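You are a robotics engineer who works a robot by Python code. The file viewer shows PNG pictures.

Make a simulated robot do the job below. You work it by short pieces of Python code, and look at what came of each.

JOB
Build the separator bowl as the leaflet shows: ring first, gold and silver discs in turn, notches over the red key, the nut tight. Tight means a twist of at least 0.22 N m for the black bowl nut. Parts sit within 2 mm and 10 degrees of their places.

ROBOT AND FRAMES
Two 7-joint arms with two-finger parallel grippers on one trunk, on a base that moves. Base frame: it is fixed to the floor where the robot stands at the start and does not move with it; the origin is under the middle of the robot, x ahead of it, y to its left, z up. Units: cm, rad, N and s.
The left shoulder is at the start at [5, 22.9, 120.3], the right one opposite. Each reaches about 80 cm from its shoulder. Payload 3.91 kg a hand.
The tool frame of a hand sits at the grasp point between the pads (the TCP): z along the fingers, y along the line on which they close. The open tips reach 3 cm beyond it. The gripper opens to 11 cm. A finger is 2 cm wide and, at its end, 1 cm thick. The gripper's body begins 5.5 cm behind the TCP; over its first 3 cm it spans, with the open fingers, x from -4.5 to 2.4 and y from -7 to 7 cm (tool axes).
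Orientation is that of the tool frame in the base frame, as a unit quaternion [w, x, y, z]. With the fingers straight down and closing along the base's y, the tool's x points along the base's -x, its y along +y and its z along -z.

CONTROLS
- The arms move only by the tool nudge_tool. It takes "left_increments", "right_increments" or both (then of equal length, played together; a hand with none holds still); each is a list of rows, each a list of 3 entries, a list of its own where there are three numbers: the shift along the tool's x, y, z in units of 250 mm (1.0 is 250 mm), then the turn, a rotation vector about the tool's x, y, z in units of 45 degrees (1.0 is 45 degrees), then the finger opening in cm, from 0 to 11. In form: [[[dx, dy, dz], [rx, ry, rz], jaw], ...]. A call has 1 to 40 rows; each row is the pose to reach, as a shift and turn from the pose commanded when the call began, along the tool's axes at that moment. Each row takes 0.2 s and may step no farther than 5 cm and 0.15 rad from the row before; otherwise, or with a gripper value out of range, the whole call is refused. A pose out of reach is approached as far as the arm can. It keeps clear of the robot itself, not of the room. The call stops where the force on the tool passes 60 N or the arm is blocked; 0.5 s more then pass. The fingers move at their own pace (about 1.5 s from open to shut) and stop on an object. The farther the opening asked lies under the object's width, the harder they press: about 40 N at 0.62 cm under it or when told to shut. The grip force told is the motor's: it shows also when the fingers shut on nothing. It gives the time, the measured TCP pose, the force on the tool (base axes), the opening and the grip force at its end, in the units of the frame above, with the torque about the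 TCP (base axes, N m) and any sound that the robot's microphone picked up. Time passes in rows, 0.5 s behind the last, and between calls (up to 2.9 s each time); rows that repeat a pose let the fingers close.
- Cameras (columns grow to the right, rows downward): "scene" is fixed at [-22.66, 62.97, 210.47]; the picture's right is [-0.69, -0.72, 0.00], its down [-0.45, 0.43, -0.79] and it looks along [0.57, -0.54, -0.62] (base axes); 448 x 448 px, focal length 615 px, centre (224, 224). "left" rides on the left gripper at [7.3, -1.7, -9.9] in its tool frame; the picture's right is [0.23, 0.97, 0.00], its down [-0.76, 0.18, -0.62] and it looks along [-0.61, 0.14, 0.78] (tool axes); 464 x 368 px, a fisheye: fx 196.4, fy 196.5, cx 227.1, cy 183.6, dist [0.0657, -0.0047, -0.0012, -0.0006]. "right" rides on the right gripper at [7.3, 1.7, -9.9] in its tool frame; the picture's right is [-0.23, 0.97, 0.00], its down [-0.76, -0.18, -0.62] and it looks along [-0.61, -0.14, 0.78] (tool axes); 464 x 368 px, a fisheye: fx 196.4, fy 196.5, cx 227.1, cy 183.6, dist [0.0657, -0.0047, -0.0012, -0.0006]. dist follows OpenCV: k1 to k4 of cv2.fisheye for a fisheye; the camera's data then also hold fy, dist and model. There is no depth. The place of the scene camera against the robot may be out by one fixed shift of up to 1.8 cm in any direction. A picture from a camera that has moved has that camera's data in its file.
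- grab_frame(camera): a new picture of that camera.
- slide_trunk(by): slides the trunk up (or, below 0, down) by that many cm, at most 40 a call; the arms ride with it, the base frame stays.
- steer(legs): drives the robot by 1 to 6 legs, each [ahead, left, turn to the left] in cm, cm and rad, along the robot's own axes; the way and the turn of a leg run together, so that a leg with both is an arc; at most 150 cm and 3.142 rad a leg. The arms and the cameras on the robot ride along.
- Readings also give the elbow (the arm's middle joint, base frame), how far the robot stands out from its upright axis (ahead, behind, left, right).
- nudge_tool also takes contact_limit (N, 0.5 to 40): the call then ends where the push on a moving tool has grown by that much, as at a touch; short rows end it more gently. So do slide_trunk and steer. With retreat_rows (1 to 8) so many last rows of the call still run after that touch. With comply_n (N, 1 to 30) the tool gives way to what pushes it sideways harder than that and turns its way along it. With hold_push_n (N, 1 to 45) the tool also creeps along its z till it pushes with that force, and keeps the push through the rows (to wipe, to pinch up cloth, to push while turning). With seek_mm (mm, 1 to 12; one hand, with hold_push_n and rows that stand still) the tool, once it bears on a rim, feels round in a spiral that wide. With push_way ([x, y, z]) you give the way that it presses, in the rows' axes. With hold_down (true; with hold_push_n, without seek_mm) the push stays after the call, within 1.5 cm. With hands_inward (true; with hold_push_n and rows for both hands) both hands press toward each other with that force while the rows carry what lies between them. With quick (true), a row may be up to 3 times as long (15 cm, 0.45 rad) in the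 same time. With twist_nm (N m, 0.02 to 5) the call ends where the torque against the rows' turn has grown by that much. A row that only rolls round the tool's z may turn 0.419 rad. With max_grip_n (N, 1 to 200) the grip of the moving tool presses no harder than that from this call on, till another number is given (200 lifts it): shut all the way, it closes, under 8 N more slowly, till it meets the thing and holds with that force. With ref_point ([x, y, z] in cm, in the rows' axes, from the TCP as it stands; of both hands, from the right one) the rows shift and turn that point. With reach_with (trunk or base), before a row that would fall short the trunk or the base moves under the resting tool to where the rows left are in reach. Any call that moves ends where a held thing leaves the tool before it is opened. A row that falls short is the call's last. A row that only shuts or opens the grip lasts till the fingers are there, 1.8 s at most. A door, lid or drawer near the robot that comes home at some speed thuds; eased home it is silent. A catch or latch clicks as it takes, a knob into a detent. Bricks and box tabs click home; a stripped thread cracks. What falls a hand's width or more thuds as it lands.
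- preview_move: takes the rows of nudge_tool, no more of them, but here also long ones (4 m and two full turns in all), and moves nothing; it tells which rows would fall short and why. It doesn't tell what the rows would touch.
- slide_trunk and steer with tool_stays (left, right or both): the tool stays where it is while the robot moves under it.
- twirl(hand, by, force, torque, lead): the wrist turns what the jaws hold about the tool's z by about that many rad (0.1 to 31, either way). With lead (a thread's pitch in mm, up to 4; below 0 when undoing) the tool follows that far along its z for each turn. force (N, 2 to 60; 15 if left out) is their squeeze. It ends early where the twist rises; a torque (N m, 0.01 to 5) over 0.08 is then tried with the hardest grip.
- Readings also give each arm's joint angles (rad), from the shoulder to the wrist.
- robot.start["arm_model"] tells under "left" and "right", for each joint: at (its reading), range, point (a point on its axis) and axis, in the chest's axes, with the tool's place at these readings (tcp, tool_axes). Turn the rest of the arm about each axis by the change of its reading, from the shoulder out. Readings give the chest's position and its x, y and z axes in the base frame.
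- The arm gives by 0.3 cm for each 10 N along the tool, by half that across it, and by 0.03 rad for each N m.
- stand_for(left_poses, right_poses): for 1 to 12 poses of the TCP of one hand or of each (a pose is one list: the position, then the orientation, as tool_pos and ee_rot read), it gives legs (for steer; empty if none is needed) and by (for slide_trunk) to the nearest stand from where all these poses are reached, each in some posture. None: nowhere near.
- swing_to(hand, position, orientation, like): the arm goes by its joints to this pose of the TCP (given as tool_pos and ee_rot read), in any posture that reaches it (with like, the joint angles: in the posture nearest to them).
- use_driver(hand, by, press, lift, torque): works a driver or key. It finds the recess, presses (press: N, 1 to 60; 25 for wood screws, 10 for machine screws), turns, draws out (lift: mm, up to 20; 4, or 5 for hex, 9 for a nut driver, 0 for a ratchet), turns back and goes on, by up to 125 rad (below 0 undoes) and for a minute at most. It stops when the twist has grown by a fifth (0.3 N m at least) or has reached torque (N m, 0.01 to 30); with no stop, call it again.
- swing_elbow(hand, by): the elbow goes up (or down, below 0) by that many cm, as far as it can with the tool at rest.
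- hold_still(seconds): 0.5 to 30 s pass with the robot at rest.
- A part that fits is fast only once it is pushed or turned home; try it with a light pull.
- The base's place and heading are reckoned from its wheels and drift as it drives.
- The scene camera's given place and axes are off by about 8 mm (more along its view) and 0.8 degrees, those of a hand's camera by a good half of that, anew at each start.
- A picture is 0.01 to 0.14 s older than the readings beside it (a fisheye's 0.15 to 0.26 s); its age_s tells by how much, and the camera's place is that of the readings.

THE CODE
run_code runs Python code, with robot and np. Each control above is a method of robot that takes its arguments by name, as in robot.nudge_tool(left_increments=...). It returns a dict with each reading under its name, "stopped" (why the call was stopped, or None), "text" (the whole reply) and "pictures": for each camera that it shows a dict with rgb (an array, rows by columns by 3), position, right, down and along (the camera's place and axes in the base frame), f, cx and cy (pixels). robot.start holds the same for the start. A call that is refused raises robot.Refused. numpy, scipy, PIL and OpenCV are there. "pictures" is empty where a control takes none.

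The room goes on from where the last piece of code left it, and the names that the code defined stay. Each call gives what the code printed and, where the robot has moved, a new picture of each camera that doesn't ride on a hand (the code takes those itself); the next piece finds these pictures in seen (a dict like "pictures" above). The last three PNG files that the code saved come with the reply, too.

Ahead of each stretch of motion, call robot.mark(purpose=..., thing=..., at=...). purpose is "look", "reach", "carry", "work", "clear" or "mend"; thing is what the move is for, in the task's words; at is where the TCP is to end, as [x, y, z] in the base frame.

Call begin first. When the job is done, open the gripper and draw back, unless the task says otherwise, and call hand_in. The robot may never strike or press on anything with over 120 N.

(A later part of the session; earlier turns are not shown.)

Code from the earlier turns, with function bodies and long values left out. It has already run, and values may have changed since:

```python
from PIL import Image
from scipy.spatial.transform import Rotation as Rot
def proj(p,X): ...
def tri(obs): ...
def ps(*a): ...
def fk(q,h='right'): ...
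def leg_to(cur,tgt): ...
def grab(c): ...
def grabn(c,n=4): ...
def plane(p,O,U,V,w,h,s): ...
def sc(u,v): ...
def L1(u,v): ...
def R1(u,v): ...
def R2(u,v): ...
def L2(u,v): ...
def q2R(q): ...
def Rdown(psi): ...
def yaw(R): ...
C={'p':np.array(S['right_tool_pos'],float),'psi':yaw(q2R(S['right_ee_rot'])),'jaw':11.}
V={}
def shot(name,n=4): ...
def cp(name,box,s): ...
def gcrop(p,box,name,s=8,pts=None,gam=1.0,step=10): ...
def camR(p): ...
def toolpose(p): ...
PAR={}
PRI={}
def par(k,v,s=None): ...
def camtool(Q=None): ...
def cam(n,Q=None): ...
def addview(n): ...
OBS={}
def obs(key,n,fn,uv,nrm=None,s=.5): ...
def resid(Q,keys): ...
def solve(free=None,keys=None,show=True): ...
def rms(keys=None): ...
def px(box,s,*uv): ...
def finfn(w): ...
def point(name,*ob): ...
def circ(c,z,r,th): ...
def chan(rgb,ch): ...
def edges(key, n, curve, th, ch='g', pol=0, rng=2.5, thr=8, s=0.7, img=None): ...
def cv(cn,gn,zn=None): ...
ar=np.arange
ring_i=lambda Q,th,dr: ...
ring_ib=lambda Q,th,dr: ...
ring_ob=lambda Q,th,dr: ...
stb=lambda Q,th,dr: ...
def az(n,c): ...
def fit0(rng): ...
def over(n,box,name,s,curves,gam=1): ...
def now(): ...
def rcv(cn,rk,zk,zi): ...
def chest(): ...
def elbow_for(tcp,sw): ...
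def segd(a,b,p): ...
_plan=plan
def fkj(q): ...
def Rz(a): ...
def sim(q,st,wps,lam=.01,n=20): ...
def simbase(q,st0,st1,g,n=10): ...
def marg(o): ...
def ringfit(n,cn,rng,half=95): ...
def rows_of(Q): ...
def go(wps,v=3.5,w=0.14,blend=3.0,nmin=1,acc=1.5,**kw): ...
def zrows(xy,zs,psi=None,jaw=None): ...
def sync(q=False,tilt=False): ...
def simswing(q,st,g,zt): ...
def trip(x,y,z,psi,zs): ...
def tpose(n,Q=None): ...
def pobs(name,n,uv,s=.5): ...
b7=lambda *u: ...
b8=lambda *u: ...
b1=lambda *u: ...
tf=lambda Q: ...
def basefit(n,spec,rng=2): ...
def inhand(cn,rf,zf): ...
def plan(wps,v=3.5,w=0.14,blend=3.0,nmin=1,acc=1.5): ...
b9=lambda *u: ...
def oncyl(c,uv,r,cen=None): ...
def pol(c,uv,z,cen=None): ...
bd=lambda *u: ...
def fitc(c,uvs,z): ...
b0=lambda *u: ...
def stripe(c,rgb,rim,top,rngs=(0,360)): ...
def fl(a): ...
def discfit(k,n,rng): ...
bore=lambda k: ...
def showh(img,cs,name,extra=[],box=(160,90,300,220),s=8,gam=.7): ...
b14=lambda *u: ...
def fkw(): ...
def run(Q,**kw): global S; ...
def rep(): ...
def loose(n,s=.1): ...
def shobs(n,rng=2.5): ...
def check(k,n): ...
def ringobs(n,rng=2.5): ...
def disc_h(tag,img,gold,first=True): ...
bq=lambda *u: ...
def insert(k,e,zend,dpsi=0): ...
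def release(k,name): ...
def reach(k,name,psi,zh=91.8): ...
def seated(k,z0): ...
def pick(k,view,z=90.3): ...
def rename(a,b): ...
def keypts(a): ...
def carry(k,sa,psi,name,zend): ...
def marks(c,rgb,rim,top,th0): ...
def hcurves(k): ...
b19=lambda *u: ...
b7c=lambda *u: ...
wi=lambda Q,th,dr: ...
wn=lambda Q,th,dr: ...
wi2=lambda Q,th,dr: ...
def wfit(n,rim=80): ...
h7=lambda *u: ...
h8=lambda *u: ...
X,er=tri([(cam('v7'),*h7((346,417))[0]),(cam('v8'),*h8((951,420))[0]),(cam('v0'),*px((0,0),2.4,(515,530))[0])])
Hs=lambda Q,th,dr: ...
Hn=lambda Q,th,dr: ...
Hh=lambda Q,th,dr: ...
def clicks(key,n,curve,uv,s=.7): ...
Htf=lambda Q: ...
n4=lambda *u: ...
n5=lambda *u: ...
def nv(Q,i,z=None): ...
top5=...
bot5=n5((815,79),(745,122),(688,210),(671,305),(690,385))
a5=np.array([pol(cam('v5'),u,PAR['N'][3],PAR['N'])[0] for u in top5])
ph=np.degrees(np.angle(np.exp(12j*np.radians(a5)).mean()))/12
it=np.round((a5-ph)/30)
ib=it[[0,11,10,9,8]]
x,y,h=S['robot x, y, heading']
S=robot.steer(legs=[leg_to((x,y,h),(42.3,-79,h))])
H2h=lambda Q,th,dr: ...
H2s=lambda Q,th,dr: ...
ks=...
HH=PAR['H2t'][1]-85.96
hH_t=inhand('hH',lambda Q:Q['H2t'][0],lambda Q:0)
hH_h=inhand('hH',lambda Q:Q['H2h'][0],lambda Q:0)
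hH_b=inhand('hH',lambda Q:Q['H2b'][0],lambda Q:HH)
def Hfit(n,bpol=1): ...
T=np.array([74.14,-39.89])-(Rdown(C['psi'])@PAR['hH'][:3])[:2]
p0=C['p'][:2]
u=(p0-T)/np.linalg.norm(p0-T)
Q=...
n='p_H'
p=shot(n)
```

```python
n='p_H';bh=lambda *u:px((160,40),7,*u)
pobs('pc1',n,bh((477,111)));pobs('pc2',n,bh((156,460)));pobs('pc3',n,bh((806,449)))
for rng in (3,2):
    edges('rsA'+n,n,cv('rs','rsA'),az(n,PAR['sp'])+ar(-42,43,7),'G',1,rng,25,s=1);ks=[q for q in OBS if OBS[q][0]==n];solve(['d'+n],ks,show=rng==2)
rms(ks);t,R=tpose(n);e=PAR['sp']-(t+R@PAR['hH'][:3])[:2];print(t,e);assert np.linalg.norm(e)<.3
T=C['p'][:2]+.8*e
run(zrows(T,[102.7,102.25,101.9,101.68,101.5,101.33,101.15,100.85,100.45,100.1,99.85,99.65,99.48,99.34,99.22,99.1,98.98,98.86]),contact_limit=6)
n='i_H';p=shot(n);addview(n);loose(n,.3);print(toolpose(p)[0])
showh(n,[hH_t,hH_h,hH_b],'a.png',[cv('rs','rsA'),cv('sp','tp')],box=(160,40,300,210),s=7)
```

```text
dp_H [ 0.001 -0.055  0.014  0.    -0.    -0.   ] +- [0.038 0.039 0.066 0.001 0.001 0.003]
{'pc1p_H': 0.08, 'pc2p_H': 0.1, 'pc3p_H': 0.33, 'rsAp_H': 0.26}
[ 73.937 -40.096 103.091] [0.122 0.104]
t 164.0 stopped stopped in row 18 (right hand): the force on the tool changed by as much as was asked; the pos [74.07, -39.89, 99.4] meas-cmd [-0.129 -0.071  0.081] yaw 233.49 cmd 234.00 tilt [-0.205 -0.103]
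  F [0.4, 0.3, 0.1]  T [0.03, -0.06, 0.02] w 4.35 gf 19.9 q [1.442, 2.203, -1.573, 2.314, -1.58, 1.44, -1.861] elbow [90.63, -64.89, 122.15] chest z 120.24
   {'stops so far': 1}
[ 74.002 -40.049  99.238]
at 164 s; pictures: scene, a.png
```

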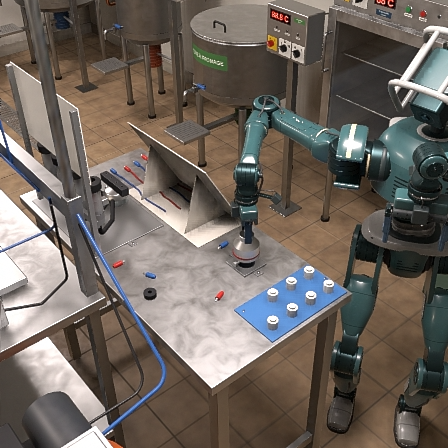

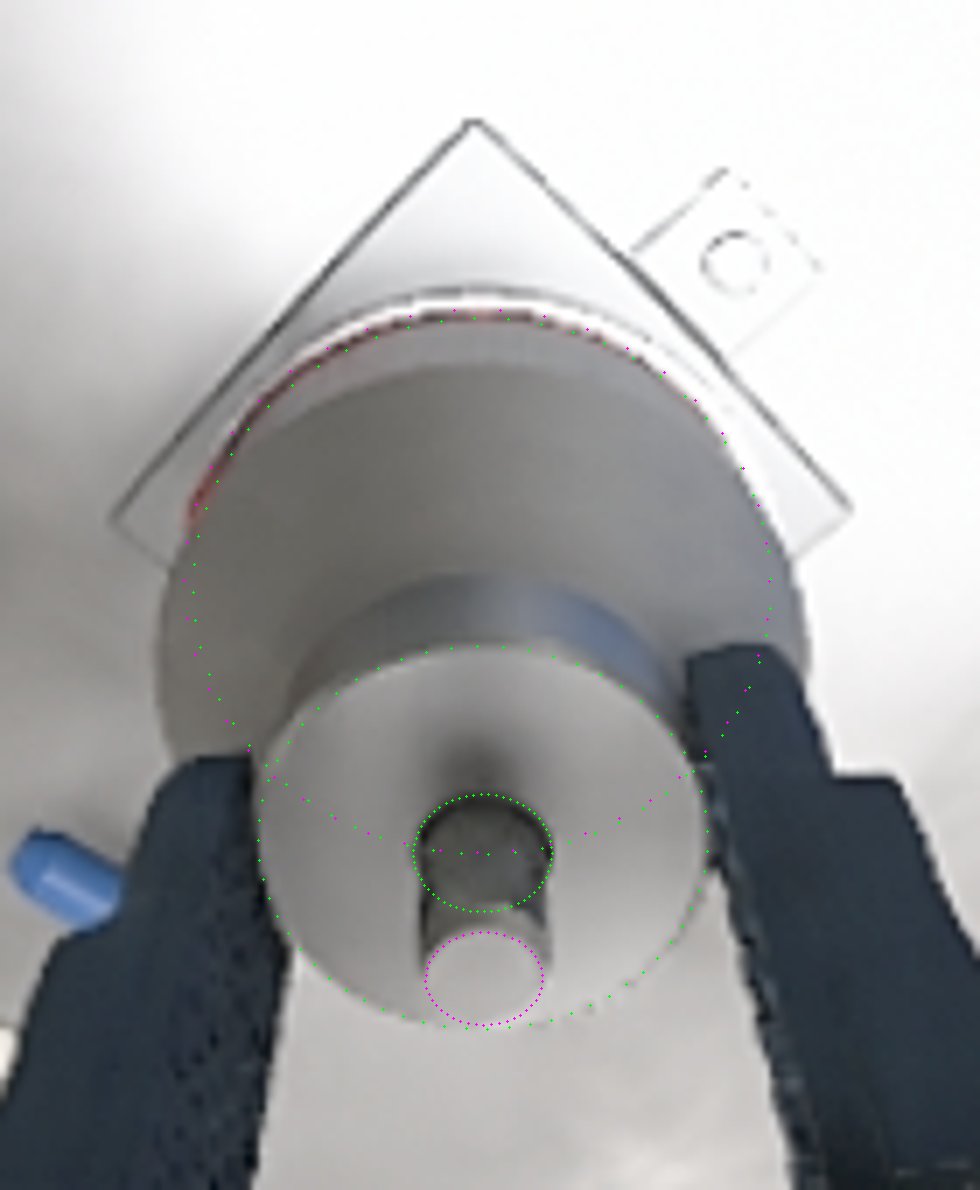

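```python
robot.mark(purpose='clear',thing='hood',at=fl([*C['p'][:2],104]))
run(zrows(C['p'],[C['p'][2]+.05],None,5.4))
n='r_H';p=shot(n);addview(n);loose(n);gcrop(p,(160,40,300,210),'b.png',5,gam=.7)
stN=np.r_[S['chest position'],np.degrees(S['robot x, y, heading'][2])]
for path in [[(74.1,-39.9,104,234),(76,-33,104,232),(83.7,-10.4,96,225)],[(74.1,-39.9,104,234),(74,-22,103,230),(83.7,-10.4,96,225)],[(74.1,-39.9,104,234),(72,-18,104,230),(83.7,-10.4,96,225)]]:
    o=sim(S['right_joint angles'],stN,path+[(83.7,-10.4,89.2,225)]);print([float(x[2]) for x in o],[float(x[3]) for x in o],o[-1][0],[x[1].round(0) for x in o])
Q=plan([((*C['p'][:2],104.2),None,None),((73,-21,103.5),230,None),((83.7,-10.4,95),225,None),((83.7,-10.4,89.2),225,None)])
print(robot.preview_move(right_increments=rows_of(Q))['text'])
```

```text
t 164.5 stopped  pos [74.06, -39.89, 99.39] meas-cmd [-0.139 -0.071  0.021] yaw 233.49 cmd 234.00 tilt [-0.205 -0.103]
  F [0.3, 0.2, 0.1]  T [-0.04, -0.02, -0.01] w 5.43 gf 0.0 q [1.442, 2.203, -1.573, 2.314, -1.581, 1.44, -1.861] elbow [90.63, -64.89, 122.15] chest z 120.25
   {'stops so far': 1}
[16.3, 14.7, 9.4, 11.2] [0.0, 0.0, 0.0, 0.0] [ 1.199  1.196 -1.507  0.537 -1.393  1.311 -2.507] [array([ 90., -65., 122.]), array([ 90., -59., 122.]), array([ 79., -40., 118.]), array([ 77., -39., 116.])]
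[16.3, 12.0, 10.1, 11.1] [0.0, 0.0, 0.0, 0.0] [ 1.178  1.195 -1.461  0.537 -1.421  1.318 -2.506] [array([ 90., -65., 122.]), array([ 87., -49., 121.]), array([ 79., -40., 118.]), array([ 77., -39., 115.])]
[16.3, 10.8, 10.1, 11.0] [0.0, 0.0, 0.0, 0.0] [ 1.162  1.195 -1.423  0.537 -1.443  1.325 -2.505] [array([ 90., -65., 122.]), array([ 84., -45., 120.]), array([ 79., -40., 118.]), array([ 77., -39., 115.])]
every row is in reach
at 165 s; pictures: scene, b.png
```

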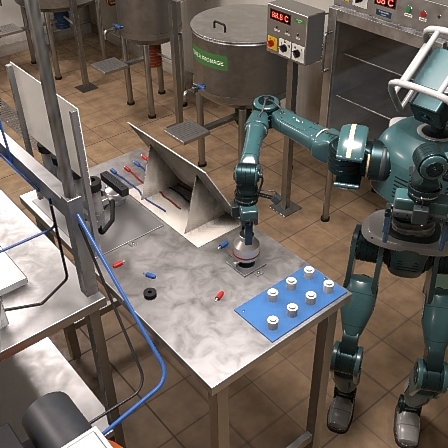

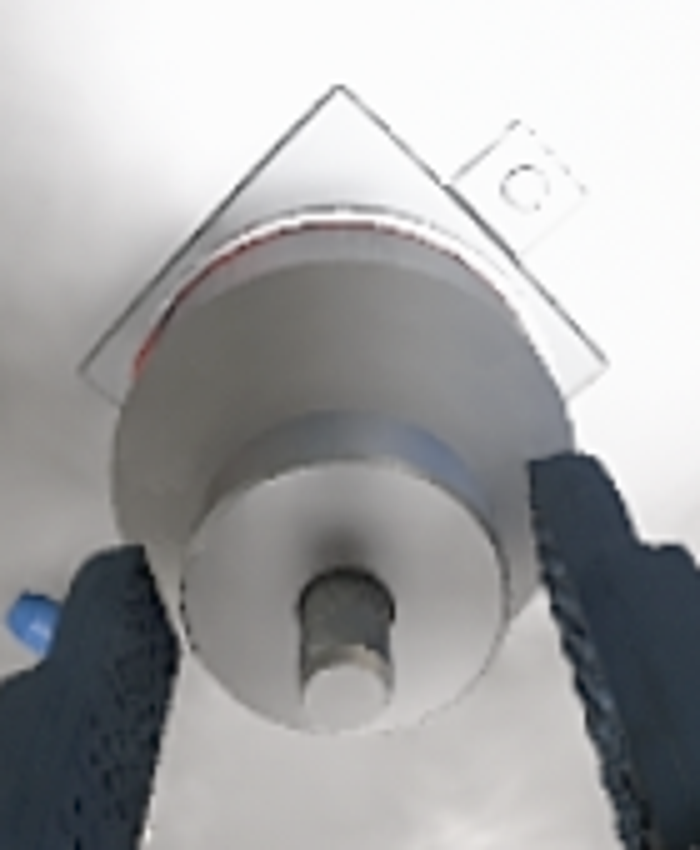

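```python
robot.mark(purpose='reach',thing='bowl nut',at=[83.7,-10.4,89.25])
go([((*C['p'][:2],104.2),None,None),((74,-22,103.5),230,None),((83.7,-10.4,95),225,5.2),((83.7,-10.4,91.2),225,5.2)],blend=2.5,acc=2.5)
n='a_N';p=shot(n);addview(n);loose(n)
gcrop(p,(140,70,340,230),'a.png',6,[proj(cam(n),nv(PAR,ar(12)))],gam=.6);
```

```text
t 168.0 stopped  pos [83.64, -10.57, 91.22] meas-cmd [-0.06 -0.17  0.02] yaw 224.56 cmd 225.00 tilt [-0.318 -0.13 ]
  F [0.1, -0.7, -0.6]  T [0.03, -0.02, 0.03] w 5.13 gf 0.1 q [1.194, 1.232, -1.396, 0.6, -1.485, 1.37, -2.471] elbow [78.24, -39.72, 116.23] chest z 120.29
   {'stops so far': 1}
at 168 s; pictures: scene, a.png
```

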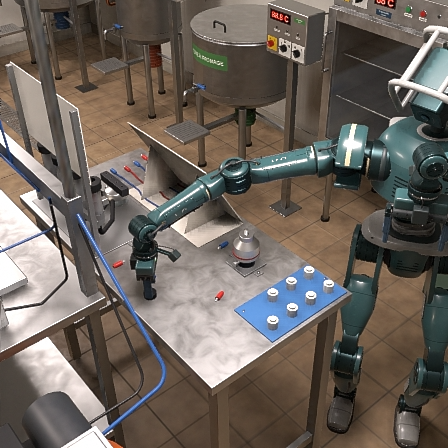

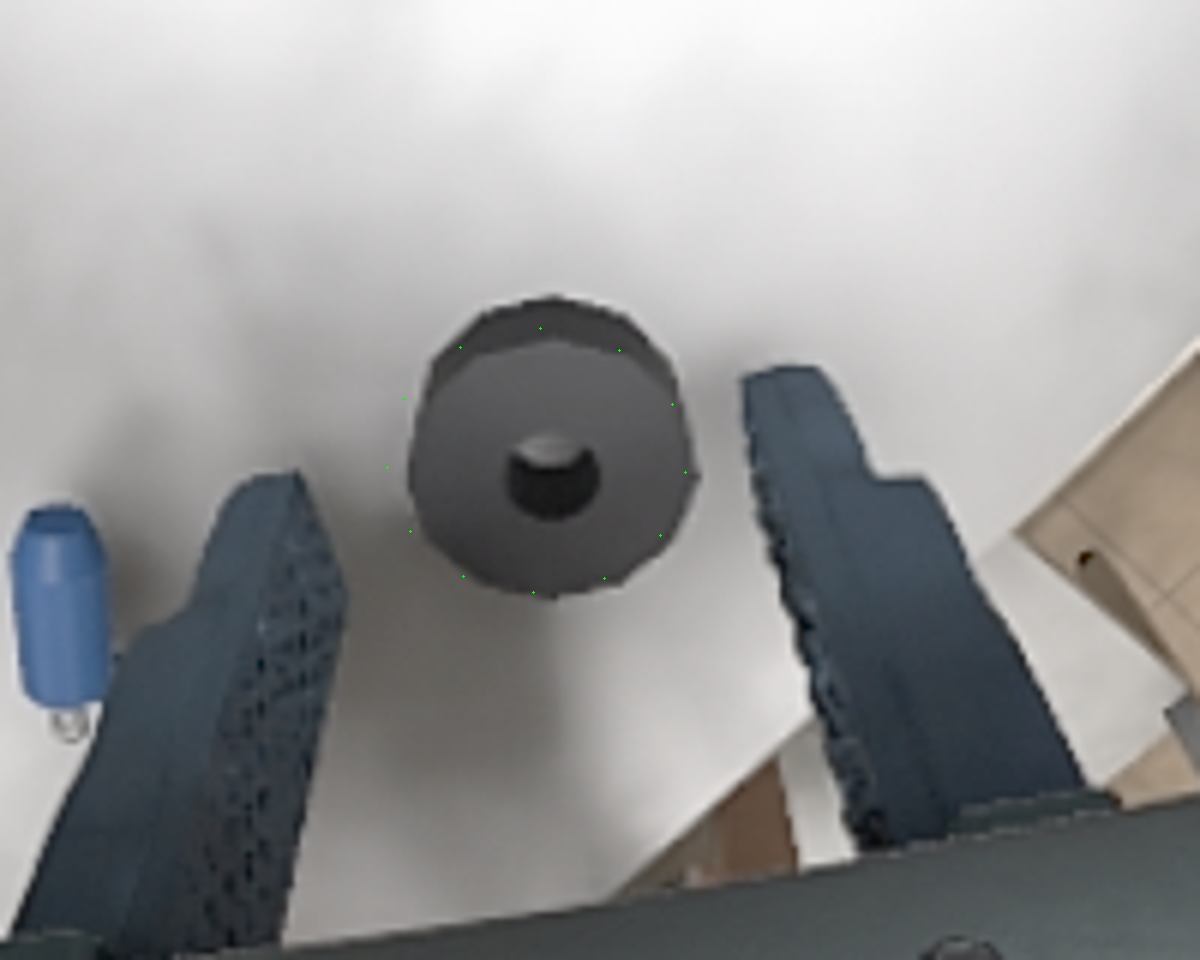

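```python
n='a_N';bn=lambda *u:px((140,70),6,*u)
par('M',[83.6,-10.2,1.85,87.55,0],[1,1,.1,.2,5])
def mv(Q,i,z=None):
    N=Q['M'];return circ(N,N[3] if z is None else z,N[2],N[4]+30*np.array(i,float))
obs('Mt',n,lambda Q:mv(Q,[7,6,4,3,2,1,0,11,10,8]),bn((557,339),(632,360),(700,479),(676,540),(622,584),(552,600),(482,583),(430,538),(407,475),(480,357)),s=.7)
obs('Mb',n,lambda Q:mv(Q,[7,6,5,8,9],85.96),bn((557,294),(626,314),(674,365),(486,310),(432,360)),s=.7)
obs('Mc',n,lambda Q:Q['M'][[0,1,3]],bn((553,477)),s=.4)
solve(['M'],['Mt','Mb','Mc']);rms(['Mt','Mb','Mc']);print(tpose(n)[0])
T=C['p'][:2]+.9*(PAR['M'][:2]-tpose(n)[0][:2]);assert np.linalg.norm(T-C['p'][:2])<.7
psi=225.5+PAR['M'][4]
run(zrows(T,[90.8,90.0,89.45,89.3],psi,4.9))
run(zrows(T,[89.3],psi,0),max_grip_n=20)
n='g_N';p=shot(n);addview(n);loose(n);assert 3.3<S['right_width']<3.9
NH=PAR['M'][3]-85.96
par('hN',[0,-.02,tpose(n)[0][2]-PAR['M'][3],0,0],[1,.03,.08,.01,.005])
def ngon(zf):
    def f(Q,th,dr):
        c=Q['hN'];r=PAR['M'][2]*np.cos(np.pi/12)/np.cos(np.radians((th+15)%30-15))+dr;X=circ([0,0],0,r,th);X[:,2]=c[2]+zf+X[:,0]*c[3]+X[:,1]*c[4];X[:,:2]+=c[:2]-zf*c[3:5];return X
    return f
hN_t=ngon(0);hN_b=ngon(NH);hN_h=inhand('hN',lambda Q:.62,lambda Q:0)
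def Nfit(n):
    for rng in (4,2):
        edges('hNt',None,hN_t,ar(140,241,10),'g',1,rng,15,img=n);edges('hNb',None,hN_b,ar(-30,61,10),'g',1,rng,15,img=n);edges('hNh',None,hN_h,ar(110,281,15),'g',1,rng,5,img=n)
        ks=[k for k in['hNt','hNh','hNb'] if k in OBS];solve(['hN'],ks,show=rng==2)
    rms(ks)
Nfit(n);assert abs(PAR['hN'][0])<.3;showh(n,[hN_t,hN_h,hN_b],'b.png',box=(160,70,300,220),s=5,gam=.6)
psi=270.;T=np.array([74.2,-39.85])-(Rdown(psi)@PAR['hN'][:3])[:2]
robot.mark(purpose='carry',thing='bowl nut',at=fl([*T,102.5]))
p0=C['p'][:2]
Q=_plan([((*p0,94),None,None),((75,-22,103),245,None),((*T,104.8),psi,None),((*T,104.0),psi,None)],v=3.2,blend=2,acc=1.5)
run(np.vstack([Q,zrows(T,[103.65,103.42,103.3,103.23,103.2],psi)]))
n='p_N';p=shot(n);addview(n);loose(n,.15)
showh(n,[hN_t,hN_h,hN_b],'a.png',[cv('rs','rsA'),cv('sp','tp')],box=(160,40,300,210),s=7)
```

```text
M [ 83.618 -10.203   1.874  87.522   0.503] +- [0.029 0.022 0.02  0.069 0.47 ]
{'Mt': 0.18, 'Mb': 0.23, 'Mc': 0.14}
[ 83.605 -10.507  91.201]
t 169.0 stopped  pos [83.58, -10.34, 89.32] meas-cmd [-0.131 -0.214  0.02 ] yaw 225.54 cmd 226.00 tilt [-0.317 -0.133]
  F [0.1, 0.2, -0.2]  T [-0.03, -0.02, -0.01] w 4.87 gf 0.1 q [1.157, 1.178, -1.391, 0.515, -1.463, 1.339, -2.525] elbow [77.19, -39.1, 115.11] chest z 120.29
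   {'stops so far': 1}
t 170.1 stopped  pos [83.58, -10.32, 89.34] meas-cmd [-0.131 -0.194  0.04 ] yaw 225.54 cmd 226.00 tilt [-0.317 -0.133]
  F [0.3, -0.5, 0.2] [-0.13, -0.16, 0.15] T [0.04, 0.0, 0.01] w 3.6 gf 19.1 q [1.157, 1.178, -1.391, 0.513, -1.463, 1.339, -2.525] elbow [77.19, -39.1, 115.11] chest z 120.29
   {'stops so far': 1}
hN [-0.039 -0.007  1.609  0.002 -0.   ] +- [0.036 0.017 0.056 0.01  0.005]
{'hNt': 0.21, 'hNh': 0.21, 'hNb': 0.16}
t 173.9 stopped  pos [73.91, -39.98, 103.26] meas-cmd [-0.283 -0.091  0.06 ] yaw 269.35 cmd 270.00 tilt [-0.407 -0.403]
  F [-0.8, 0.0, -0.5]  T [0.01, -0.02, 0.0] w 3.6 gf 19.3 q [1.468, 2.211, -1.436, 2.318, -1.484, 1.567, -2.491] elbow [90.6, -65.27, 122.51] chest z 120.26
   {'stops so far': 1}
at 174 s; pictures: scene, b.png, a.png
```

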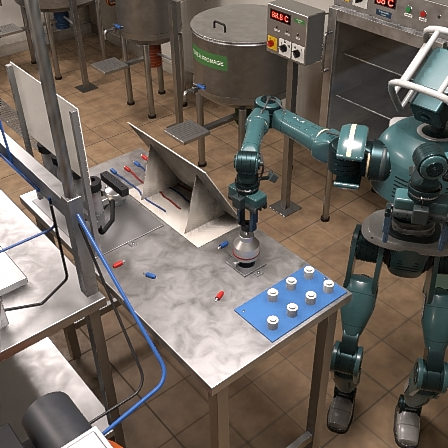

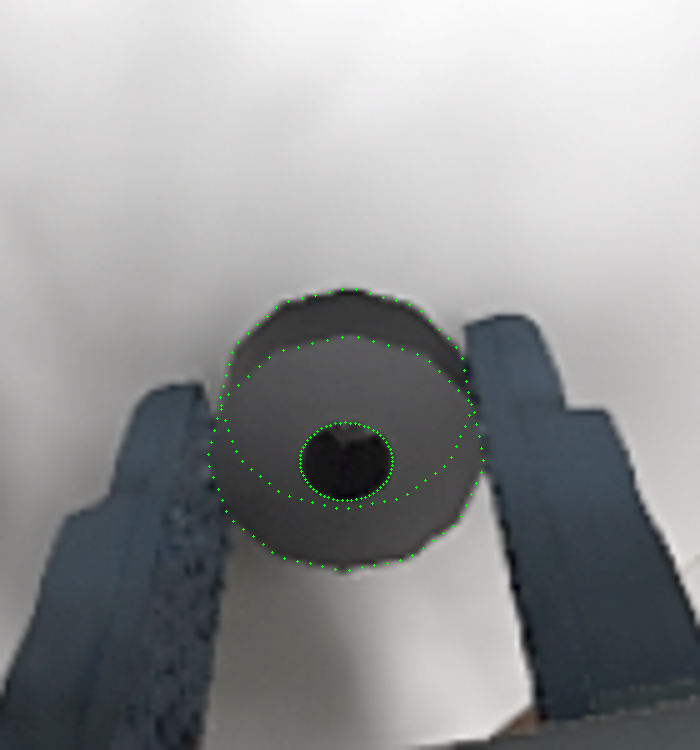

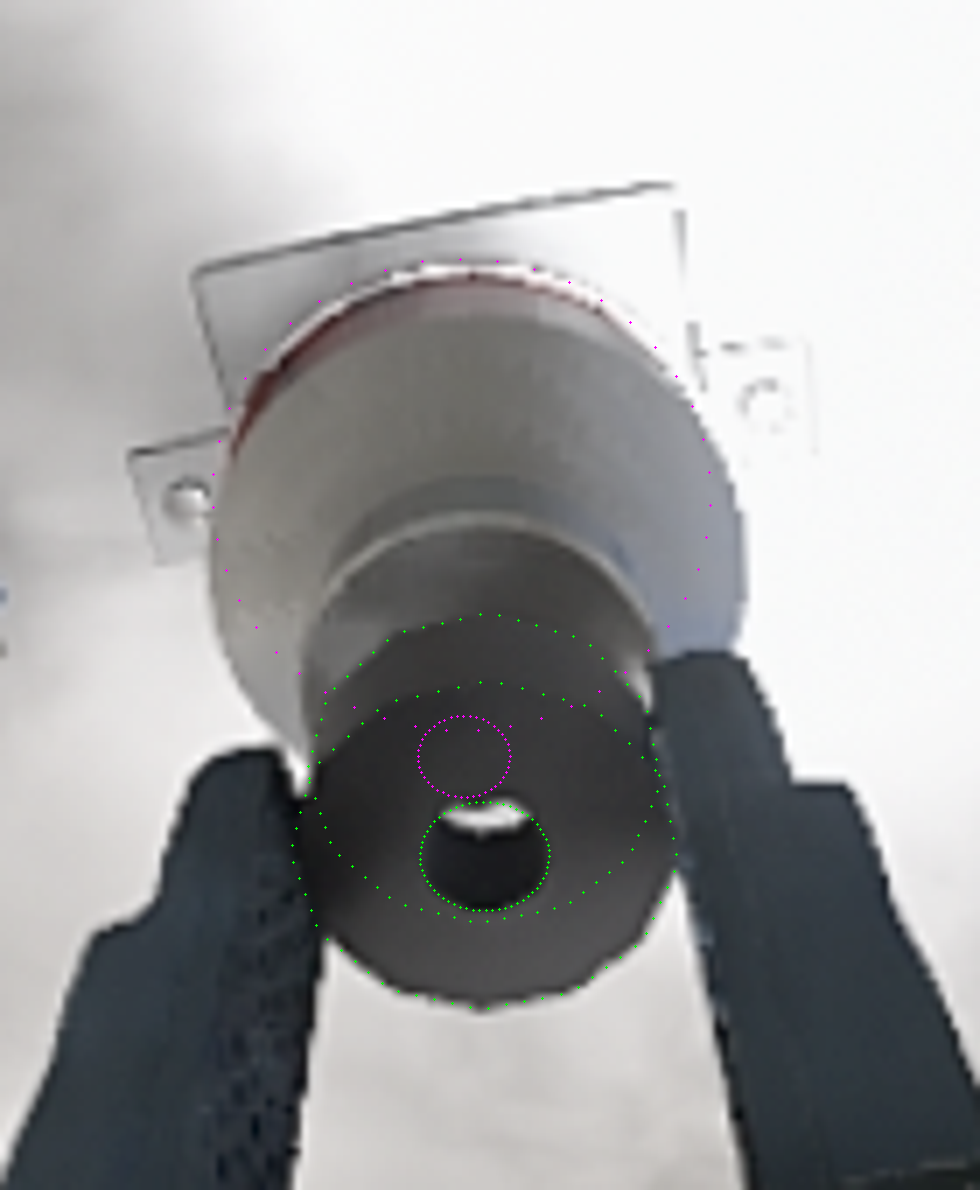

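```python
n='p_N'
pobs('pc1',n,bh((676,183)));pobs('pc2',n,bh((191,273)));pobs('screw',n,bh((187,503)));pobs('screw2',n,bh((768,406)),.8)
# hood top in the world, from the release picture
m='r_H';br=lambda *u:px((160,40),5,*u)
pobs('pc1',m,br((339,85)));pobs('pc2',m,br((77,372)));pobs('pc3',m,br((610,364)));pobs('screw2',m,br((524,187)));obs('top'+m,m,tf,br((345,698)))
solve(['d'+m],[q for q in OBS if OBS[q][0]==m])
par('Hc',PAR['sp'],.04);par('Hz',[2.171,97.6],[.01,.1])
for rng in (3,2): edges('Hz'+m,m,cv('Hc','Hz'),az(m,PAR['sp'])+ar(-90,91,10),'g',-1,rng,10);solve(['Hc','Hz'],['Hz'+m],show=rng==2)
for rng in (4,2):
    ks=[q for q in OBS if OBS[q][0]==n];solve(['d'+n],ks)
    edges('Hz'+n,n,cv('Hc','Hz'),az(n,PAR['sp'])+ar(-70,71,10),'g',-1,2,10)
ks=[q for q in OBS if OBS[q][0]==n];solve(['d'+n],ks);rms(ks)
t,R=tpose(n);e=PAR['sp']-(t+R@(PAR['hN'][:3]+[0,0,NH]))[:2];print(t,e,C['p'],np.degrees(R[:2,2]))
showh(n,[hN_t,hN_h,hN_b],'a.png',[cv('rs','rsA'),cv('sp','tp'),cv('Hc','Hz')],box=(160,40,300,210),s=6)
```

```text
dr_H [-0.029 -0.006  0.039  0.     0.001 -0.001] +- [0.03  0.029 0.054 0.001 0.001 0.003]
Hc [ 74.063 -40.029] +- [0.027 0.027]
Hz [ 2.175 97.487] +- [0.009 0.078]
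dp_N [ 0.051 -0.235 -0.009 -0.    -0.    -0.001] +- [0.044 0.045 0.066 0.002 0.001 0.003]
dp_N [ 0.087 -0.143  0.02  -0.002  0.    -0.001] +- [0.037 0.032 0.066 0.002 0.001 0.003]
dp_N [ 0.106 -0.134  0.019 -0.002  0.001 -0.001] +- [0.035 0.031 0.066 0.002 0.002 0.003]
{'pc1p_N': 0.45, 'pc2p_N': 0.67, 'screwp_N': 0.56, 'screw2p_N': 0.48, 'Hzp_N': 0.43}
[ 73.99  -40.129 103.172] [0.111 0.119] [ 74.193 -39.889 103.2  ] [-0.361 -0.304]
at 174 s; pictures: a.png
```

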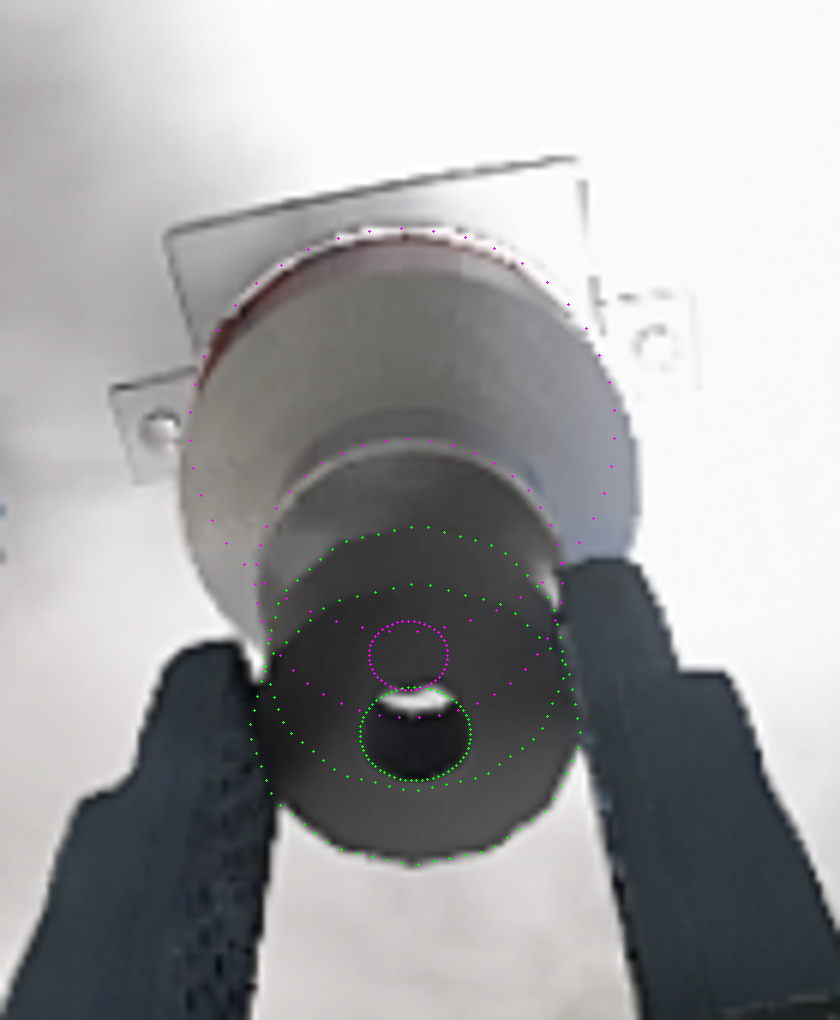

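```python
T=C['p'][:2]+np.array([.09,.09])
C['tl']=Rot.from_rotvec(np.radians([-.2,.3,0])).as_matrix();print(np.degrees((C['tl']@Rdown(270))[:2,2]))
run(zrows(T,ar(103.1,100.95,-.11)),contact_limit=4)
n='i_N';p=shot(n);addview(n);loose(n,.15);print(toolpose(p)[0])
showh(n,[hN_t,hN_h,hN_b],'a.png',[cv('rs','rsA'),cv('sp','tp'),cv('Hc','Hz')],box=(160,40,300,210),s=7)
print(S['text'])
```

```text
[-0.3 -0.2]
t 177.7 stopped stopped in row 17 (right hand): the force on the tool changed by as much as was asked; the pos [74.0, -39.93, 101.86] meas-cmd [-0.283 -0.131  0.064] yaw 269.43 cmd 270.00 tilt [0.001 0.162]
  F [0.6, 0.4, -0.4]  T [0.0, 0.01, -0.02] w 3.6 gf 18.8 q [1.452, 2.215, -1.487, 2.321, -1.527, 1.513, -2.492] elbow [90.33, -65.19, 122.37] chest z 120.26
   {'stops so far': 1}
[ 74.158 -39.982 101.732]
t: 177.7
left_tool_pos: [24.06, -42.16, 124.29]
left_ee_rot: [0.001, 0.868, -0.496, 0.0]
left_ft_force: [0.1, 0.6, -0.1]
left_torque: [0.0, 0.0, 0.01]
left_width: 10.99
left_finger_force: 0.1
left_joint angles: [2.072, 0.101, -1.482, 1.323, -1.11, 1.813, -1.836]
left_elbow: [5.11, -64.41, 135.12]
right_tool_pos: [74.0, -39.93, 101.86]
right_ee_rot: [0.001, -0.704, 0.711, 0.001]
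right_ft_force: [0.6, 0.4, -0.4]
right_torque: [0.0, 0.01, -0.02]
right_width: 3.6
right_finger_force: 18.8
right_joint angles: [1.452, 2.215, -1.487, 2.321, -1.527, 1.513, -2.492]
right_elbow: [90.33, -65.19, 122.37]
right joints allow a turn about the tool's z of: [5.411, -0.524]
trunk travel left (down, up): [-42.2, 8.1]
robot x, y, heading: [42.12, -79.9, 2.106]
stands out: [46.0, 29.5, 30.0, 54.8]
chest position: [42.08, -79.62, 120.26]
chest axes: [[-0.5061, 0.8625, 0.0], [-0.8625, -0.5061, 0.0], [0.0, 0.0, 1.0]]
stops so far: 1
stopped in row 17 (right hand): the force on the tool changed by as much as was asked; the commanded pose now lies on the row's line, as far along as the tool got
at 178 s; pictures: scene, a.png
```

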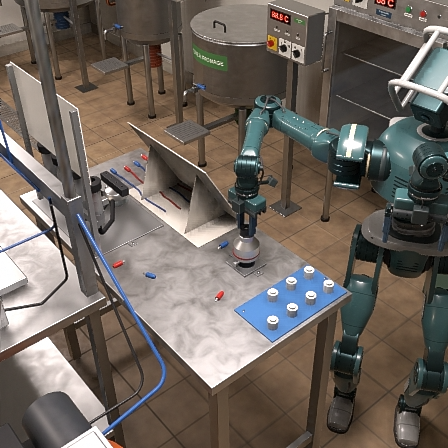

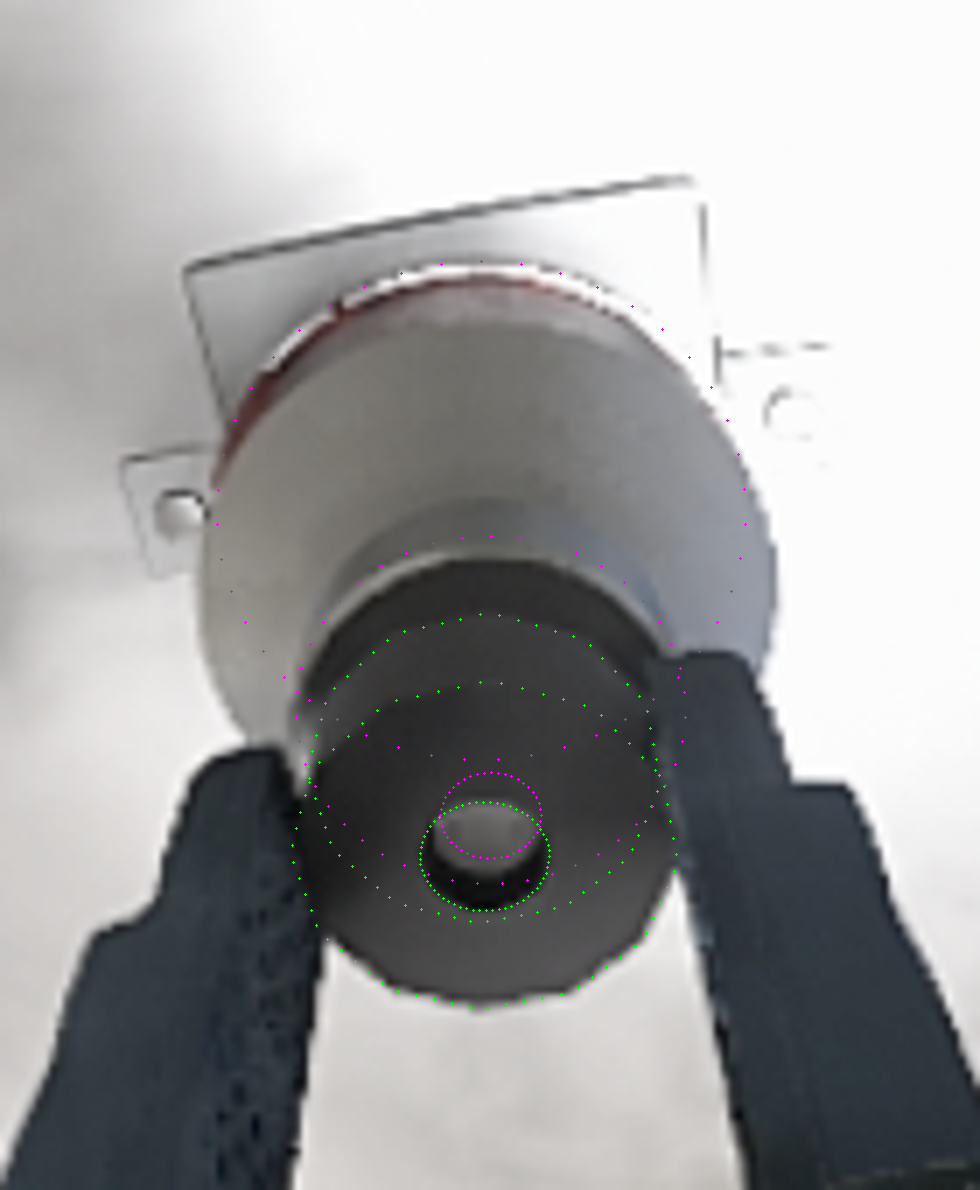

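```python
robot.mark(purpose='work',thing='bowl nut',at=fl([*C['p'][:2],100.8]))
z_a=(S['right_tool_pos'][2],now()[0][2],fkw()[2])
def roll(total,step=.35,jaw=0,dz=0,**kw):
    global S
    n=int(np.ceil(abs(total)/step));fr_=np.arange(1,n+1)/n
    S=robot.nudge_tool(right_increments=[[[0,0,float(dz*f/25)],[0,0,float(total*f/(np.pi/4))],float(jaw)] for f in fr_],**kw)
    C['psi']=yaw(q2R(S['right_ee_rot']));C['p'][2]=(S['right_tool_pos'][2]+now()[0][2])/2;C['jaw']=jaw;rep()
roll(5.1,hold_push_n=4,twist_nm=.2)
print(z_a,(S['right_tool_pos'][2],now()[0][2],fkw()[2]));print(S['text'][-500:])
n='t1';p=shot(n);addview(n);loose(n,.15)
showh(n,[hN_t,hN_h,hN_b],'a.png',[cv('rs','rsA'),cv('sp','tp'),cv('Hc','Hz')],box=(160,40,300,210),s=7)
```

```text
t 181.2 stopped  pos [74.18, -39.86, 101.51] meas-cmd [-0.103 -0.061 -0.057] yaw 337.04 cmd 337.04 tilt [0.36  0.044]
  F [3.3, -0.3, 3.0]  T [0.01, -0.03, 0.06] w 3.6 gf 18.8 q [1.014, 2.26, -1.276, 2.318, -1.415, 1.234, 2.585] elbow [88.73, -64.31, 130.31] chest z 120.26
   {'stops so far': 1}
(101.86, np.float64(101.73171022392759), np.float64(101.83626708303714)) (101.51, np.float64(101.6241361335941), np.float64(101.67768606320459))
01, -0.03, 0.06]
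right_width: 3.6
right_finger_force: 18.8
right_joint angles: [1.014, 2.26, -1.276, 2.318, -1.415, 1.234, 2.585]
right_elbow: [88.73, -64.31, 130.31]
right joints allow a turn about the tool's z of: [0.349, -5.585]
trunk travel left (down, up): [-42.2, 8.1]
robot x, y, heading: [42.13, -79.9, 2.106]
stands out: [46.0, 29.5, 30.0, 54.4]
chest position: [42.11, -79.63, 120.26]
chest axes: [[-0.506, 0.8625, 0.0002], [-0.8625, -0.506, 0.0002], [0.0003, -0.0001, 1.0]]
stops so far: 1
at 181 s; pictures: scene, a.png
```

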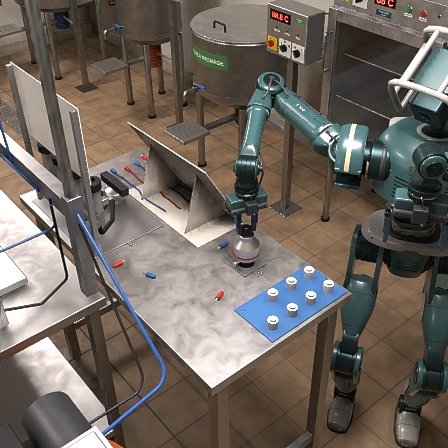

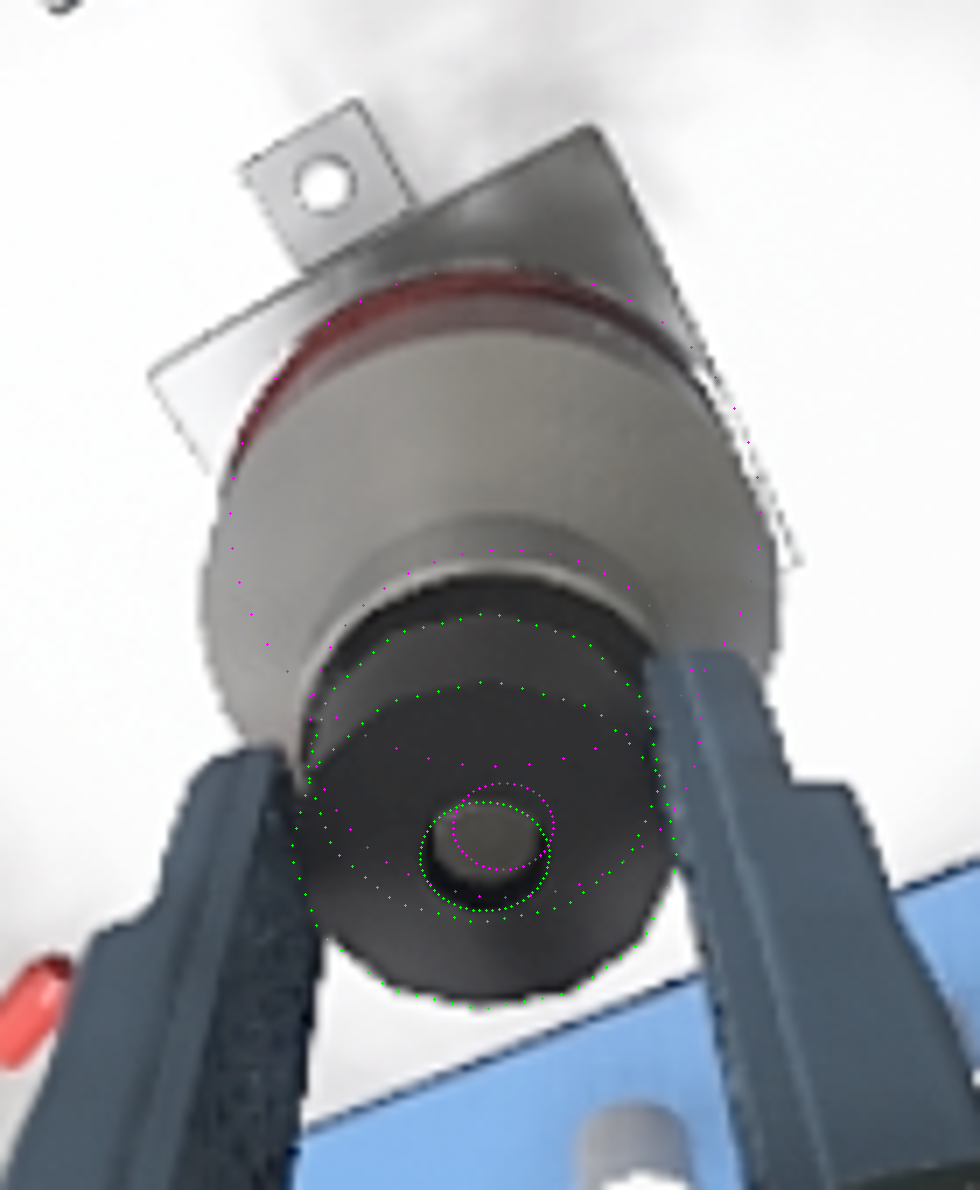

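```python
def jaw(w,shift=(0,0,0),**kw):
    global S
    R=Rdown(C['psi'])
    S=robot.nudge_tool(right_increments=[[fl(R.T@np.array(shift)/25),[0,0,0],float(w)]],**kw);C['p']=C['p']+shift;C['jaw']=w;rep()
def gap(n):
    p=shot(n);addview(n);loose(n,.15)
    PRI['hN']=(np.array([0,-.01,PAR['hN'][2],0,0]),np.array([.2,.03,.1,.005,.005]))
    for rng in (3,2):
        edges('hNt',None,hN_t,ar(140,241,10),'g',1,rng,15,img=n);solve(['hN'],['hNt'],show=False)
    par('hz',[0,4.0],[.001,1]);f=lambda Q,th,dr:circ(Q['hN'],Q['hz'][1],2.175+dr,th)
    par('tz',[0,1.9],[.001,1]);g=lambda Q,th,dr:circ(Q['hN'],Q['tz'][1],.5+dr,th)
    for rng in (3,2):
        edges('tz',None,g,ar(150,241,10),'g',-1,rng,5,img=n)
        if 'tz' in OBS: solve(['tz'],['tz'],show=False)
    print('nut in hand',PAR['hN'][:3],'tip below nut top',PAR['tz'][1]-PAR['hN'][2],'z',S['right_tool_pos'][2],toolpose(p)[0][2],fkw()[2])
    showh(n,[hN_t,hN_h,hN_b,g],'a.png',box=(160,40,300,210),s=7)
jaw(4.6,(.06,0,.06));roll(-5.236,.41,4.6);jaw(0,max_grip_n=20)
roll(5.236,hold_push_n=3,twist_nm=.15)
gap('t2')
```

```text
t 181.8 stopped  pos [74.11, -39.8, 101.61] meas-cmd [-0.233 -0.001 -0.017] yaw 337.16 cmd 337.04 tilt [-0.225  0.045]
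  F [1.4, -0.2, 0.4]  T [-0.02, 0.02, 0.01] w 4.62 gf 0.2 q [1.038, 2.258, -1.292, 2.316, -1.415, 1.241, 2.578] elbow [88.99, -64.6, 129.89] chest z 120.2
   {'stops so far': 1}
t 184.9 stopped  pos [74.18, -39.81, 101.55] meas-cmd [-0.163 -0.011 -0.01 ] yaw 277.54 cmd 277.54 tilt [-0.334  0.14 ]
  F [0.7, 0.1, -0.3]  T [-0.02, 0.0, -0.02] w 4.62 gf 0.0 q [1.251, 2.229, -1.393, 2.316, -1.478, 1.379, -2.648] elbow [89.88, -64.85, 125.86] chest z 120.22
   {'stops so far': 1}
t 185.8 stopped  pos [74.14, -39.85, 101.56] meas-cmd [-0.203 -0.051 -0.   ] yaw 277.29 cmd 277.54 tilt [-0.086  0.076]
  F [-0.4, -0.2, -0.2] [-0.6, -0.14, 0.13] T [0.01, -0.01, 0.0] w 3.63 gf 18.7 q [1.25, 2.229, -1.391, 2.318, -1.478, 1.381, -2.641] elbow [89.88, -64.85, 125.86] chest z 120.22
   {'stops so far': 1}
t 189.3 stopped  pos [74.16, -39.92, 101.42] meas-cmd [-0.183 -0.121 -0.046] yaw 336.93 cmd 336.93 tilt [0.046 0.225]
  F [1.0, 2.8, 2.1]  T [-0.18, -0.07, 0.01] w 3.63 gf 18.2 q [0.731, 2.328, -1.166, 2.318, -1.318, 1.023, 2.538] elbow [86.55, -62.88, 135.91] chest z 120.22
   {'stops so far': 1}
nut in hand [-0.009 -0.011  1.602] tip below nut top 0.20745917577882111 z 101.42 101.51218822588753 101.4526029818502
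at 189 s; pictures: scene, a.png
```

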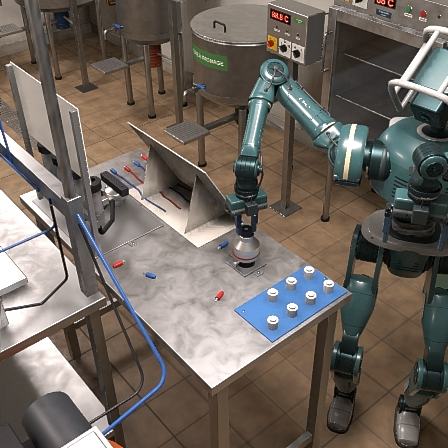

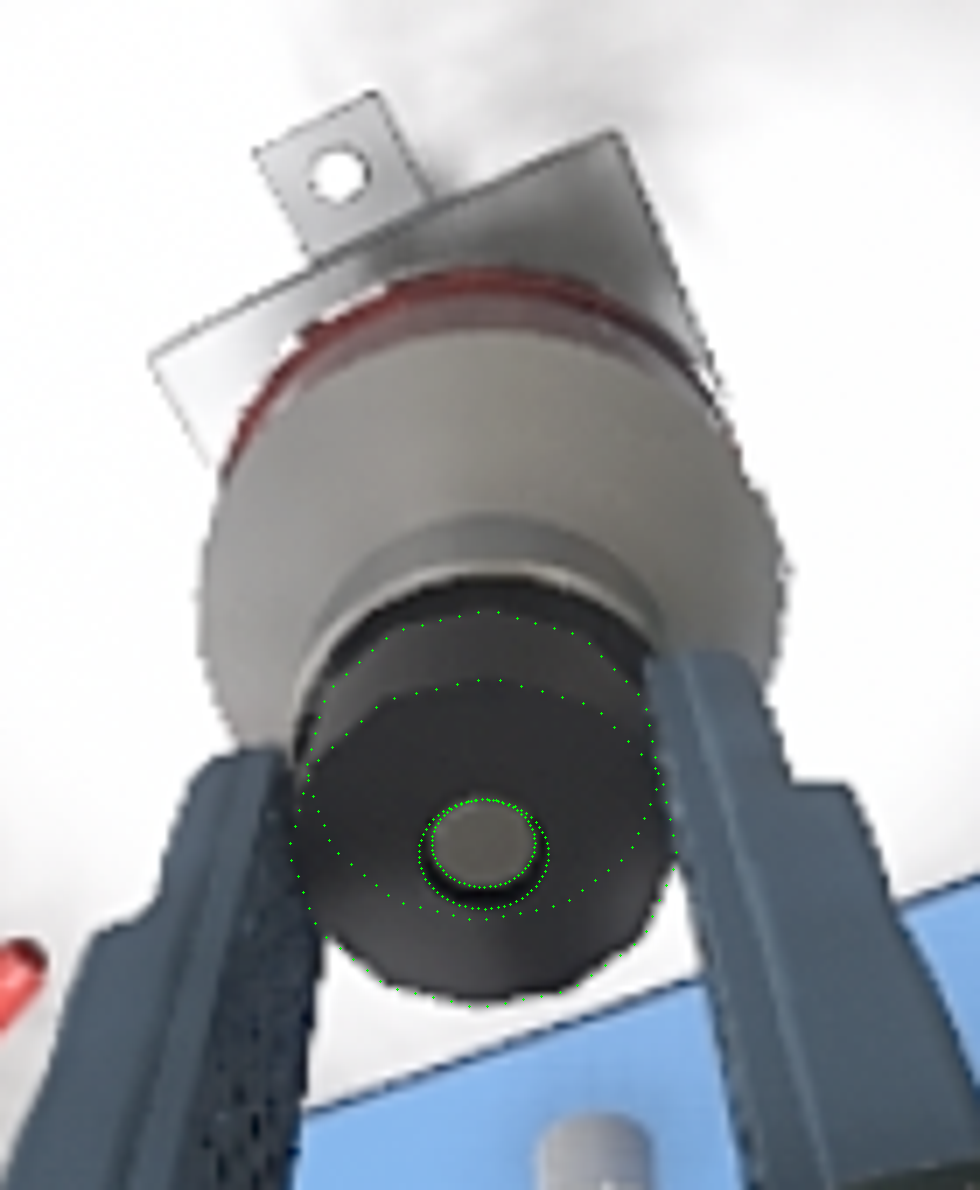

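```python
def depth(n):
    PRI['hN']=(np.array([0,-.01,1.6,0,0]),np.array([.2,.03,.03,.005,.005]))
    for rng in (3,2):
        edges('hNt',None,hN_t,ar(140,241,10),'g',1,rng,15,img=n);solve(['hN'],['hNt'],show=False)
    par('hz',[0,4.0],[.001,1]);f=lambda Q,th,dr:circ(Q['hN'],Q['hz'][1],2.175+dr,th)
    par('tz',[0,1.9],[.001,1]);g=lambda Q,th,dr:circ(Q['hN'],Q['tz'][1],.5+dr,th)
    for rng in (3,2):
        edges('tz',None,g,ar(150,241,10),'g',-1,rng,5,img=n);solve(['tz'],['tz'],show=False)
    print(n,PAR['hN'][:3],'tip below nut top',PAR['tz'][1]-PAR['hN'][2])
for n in ['i_N','t1','t2']: depth(n)
Image.fromarray(np.hstack([gcrop(V[n],(195,105,265,195),None,6,gam=.5) for n in ['i_N','t1','t2']])).save('a.png')
gcrop(V['r_g3'],(205,185,250,240),'b.png',16,gam=.6);
```

```text
i_N [-0.032 -0.007  1.6  ] tip below nut top 0.5025373202619661
t1 [-0.03  -0.006  1.6  ] tip below nut top 0.3536611518607198
t2 [-0.007 -0.01   1.599] tip below nut top 0.20705096202422846
at 189 s; pictures: a.png, b.png
```

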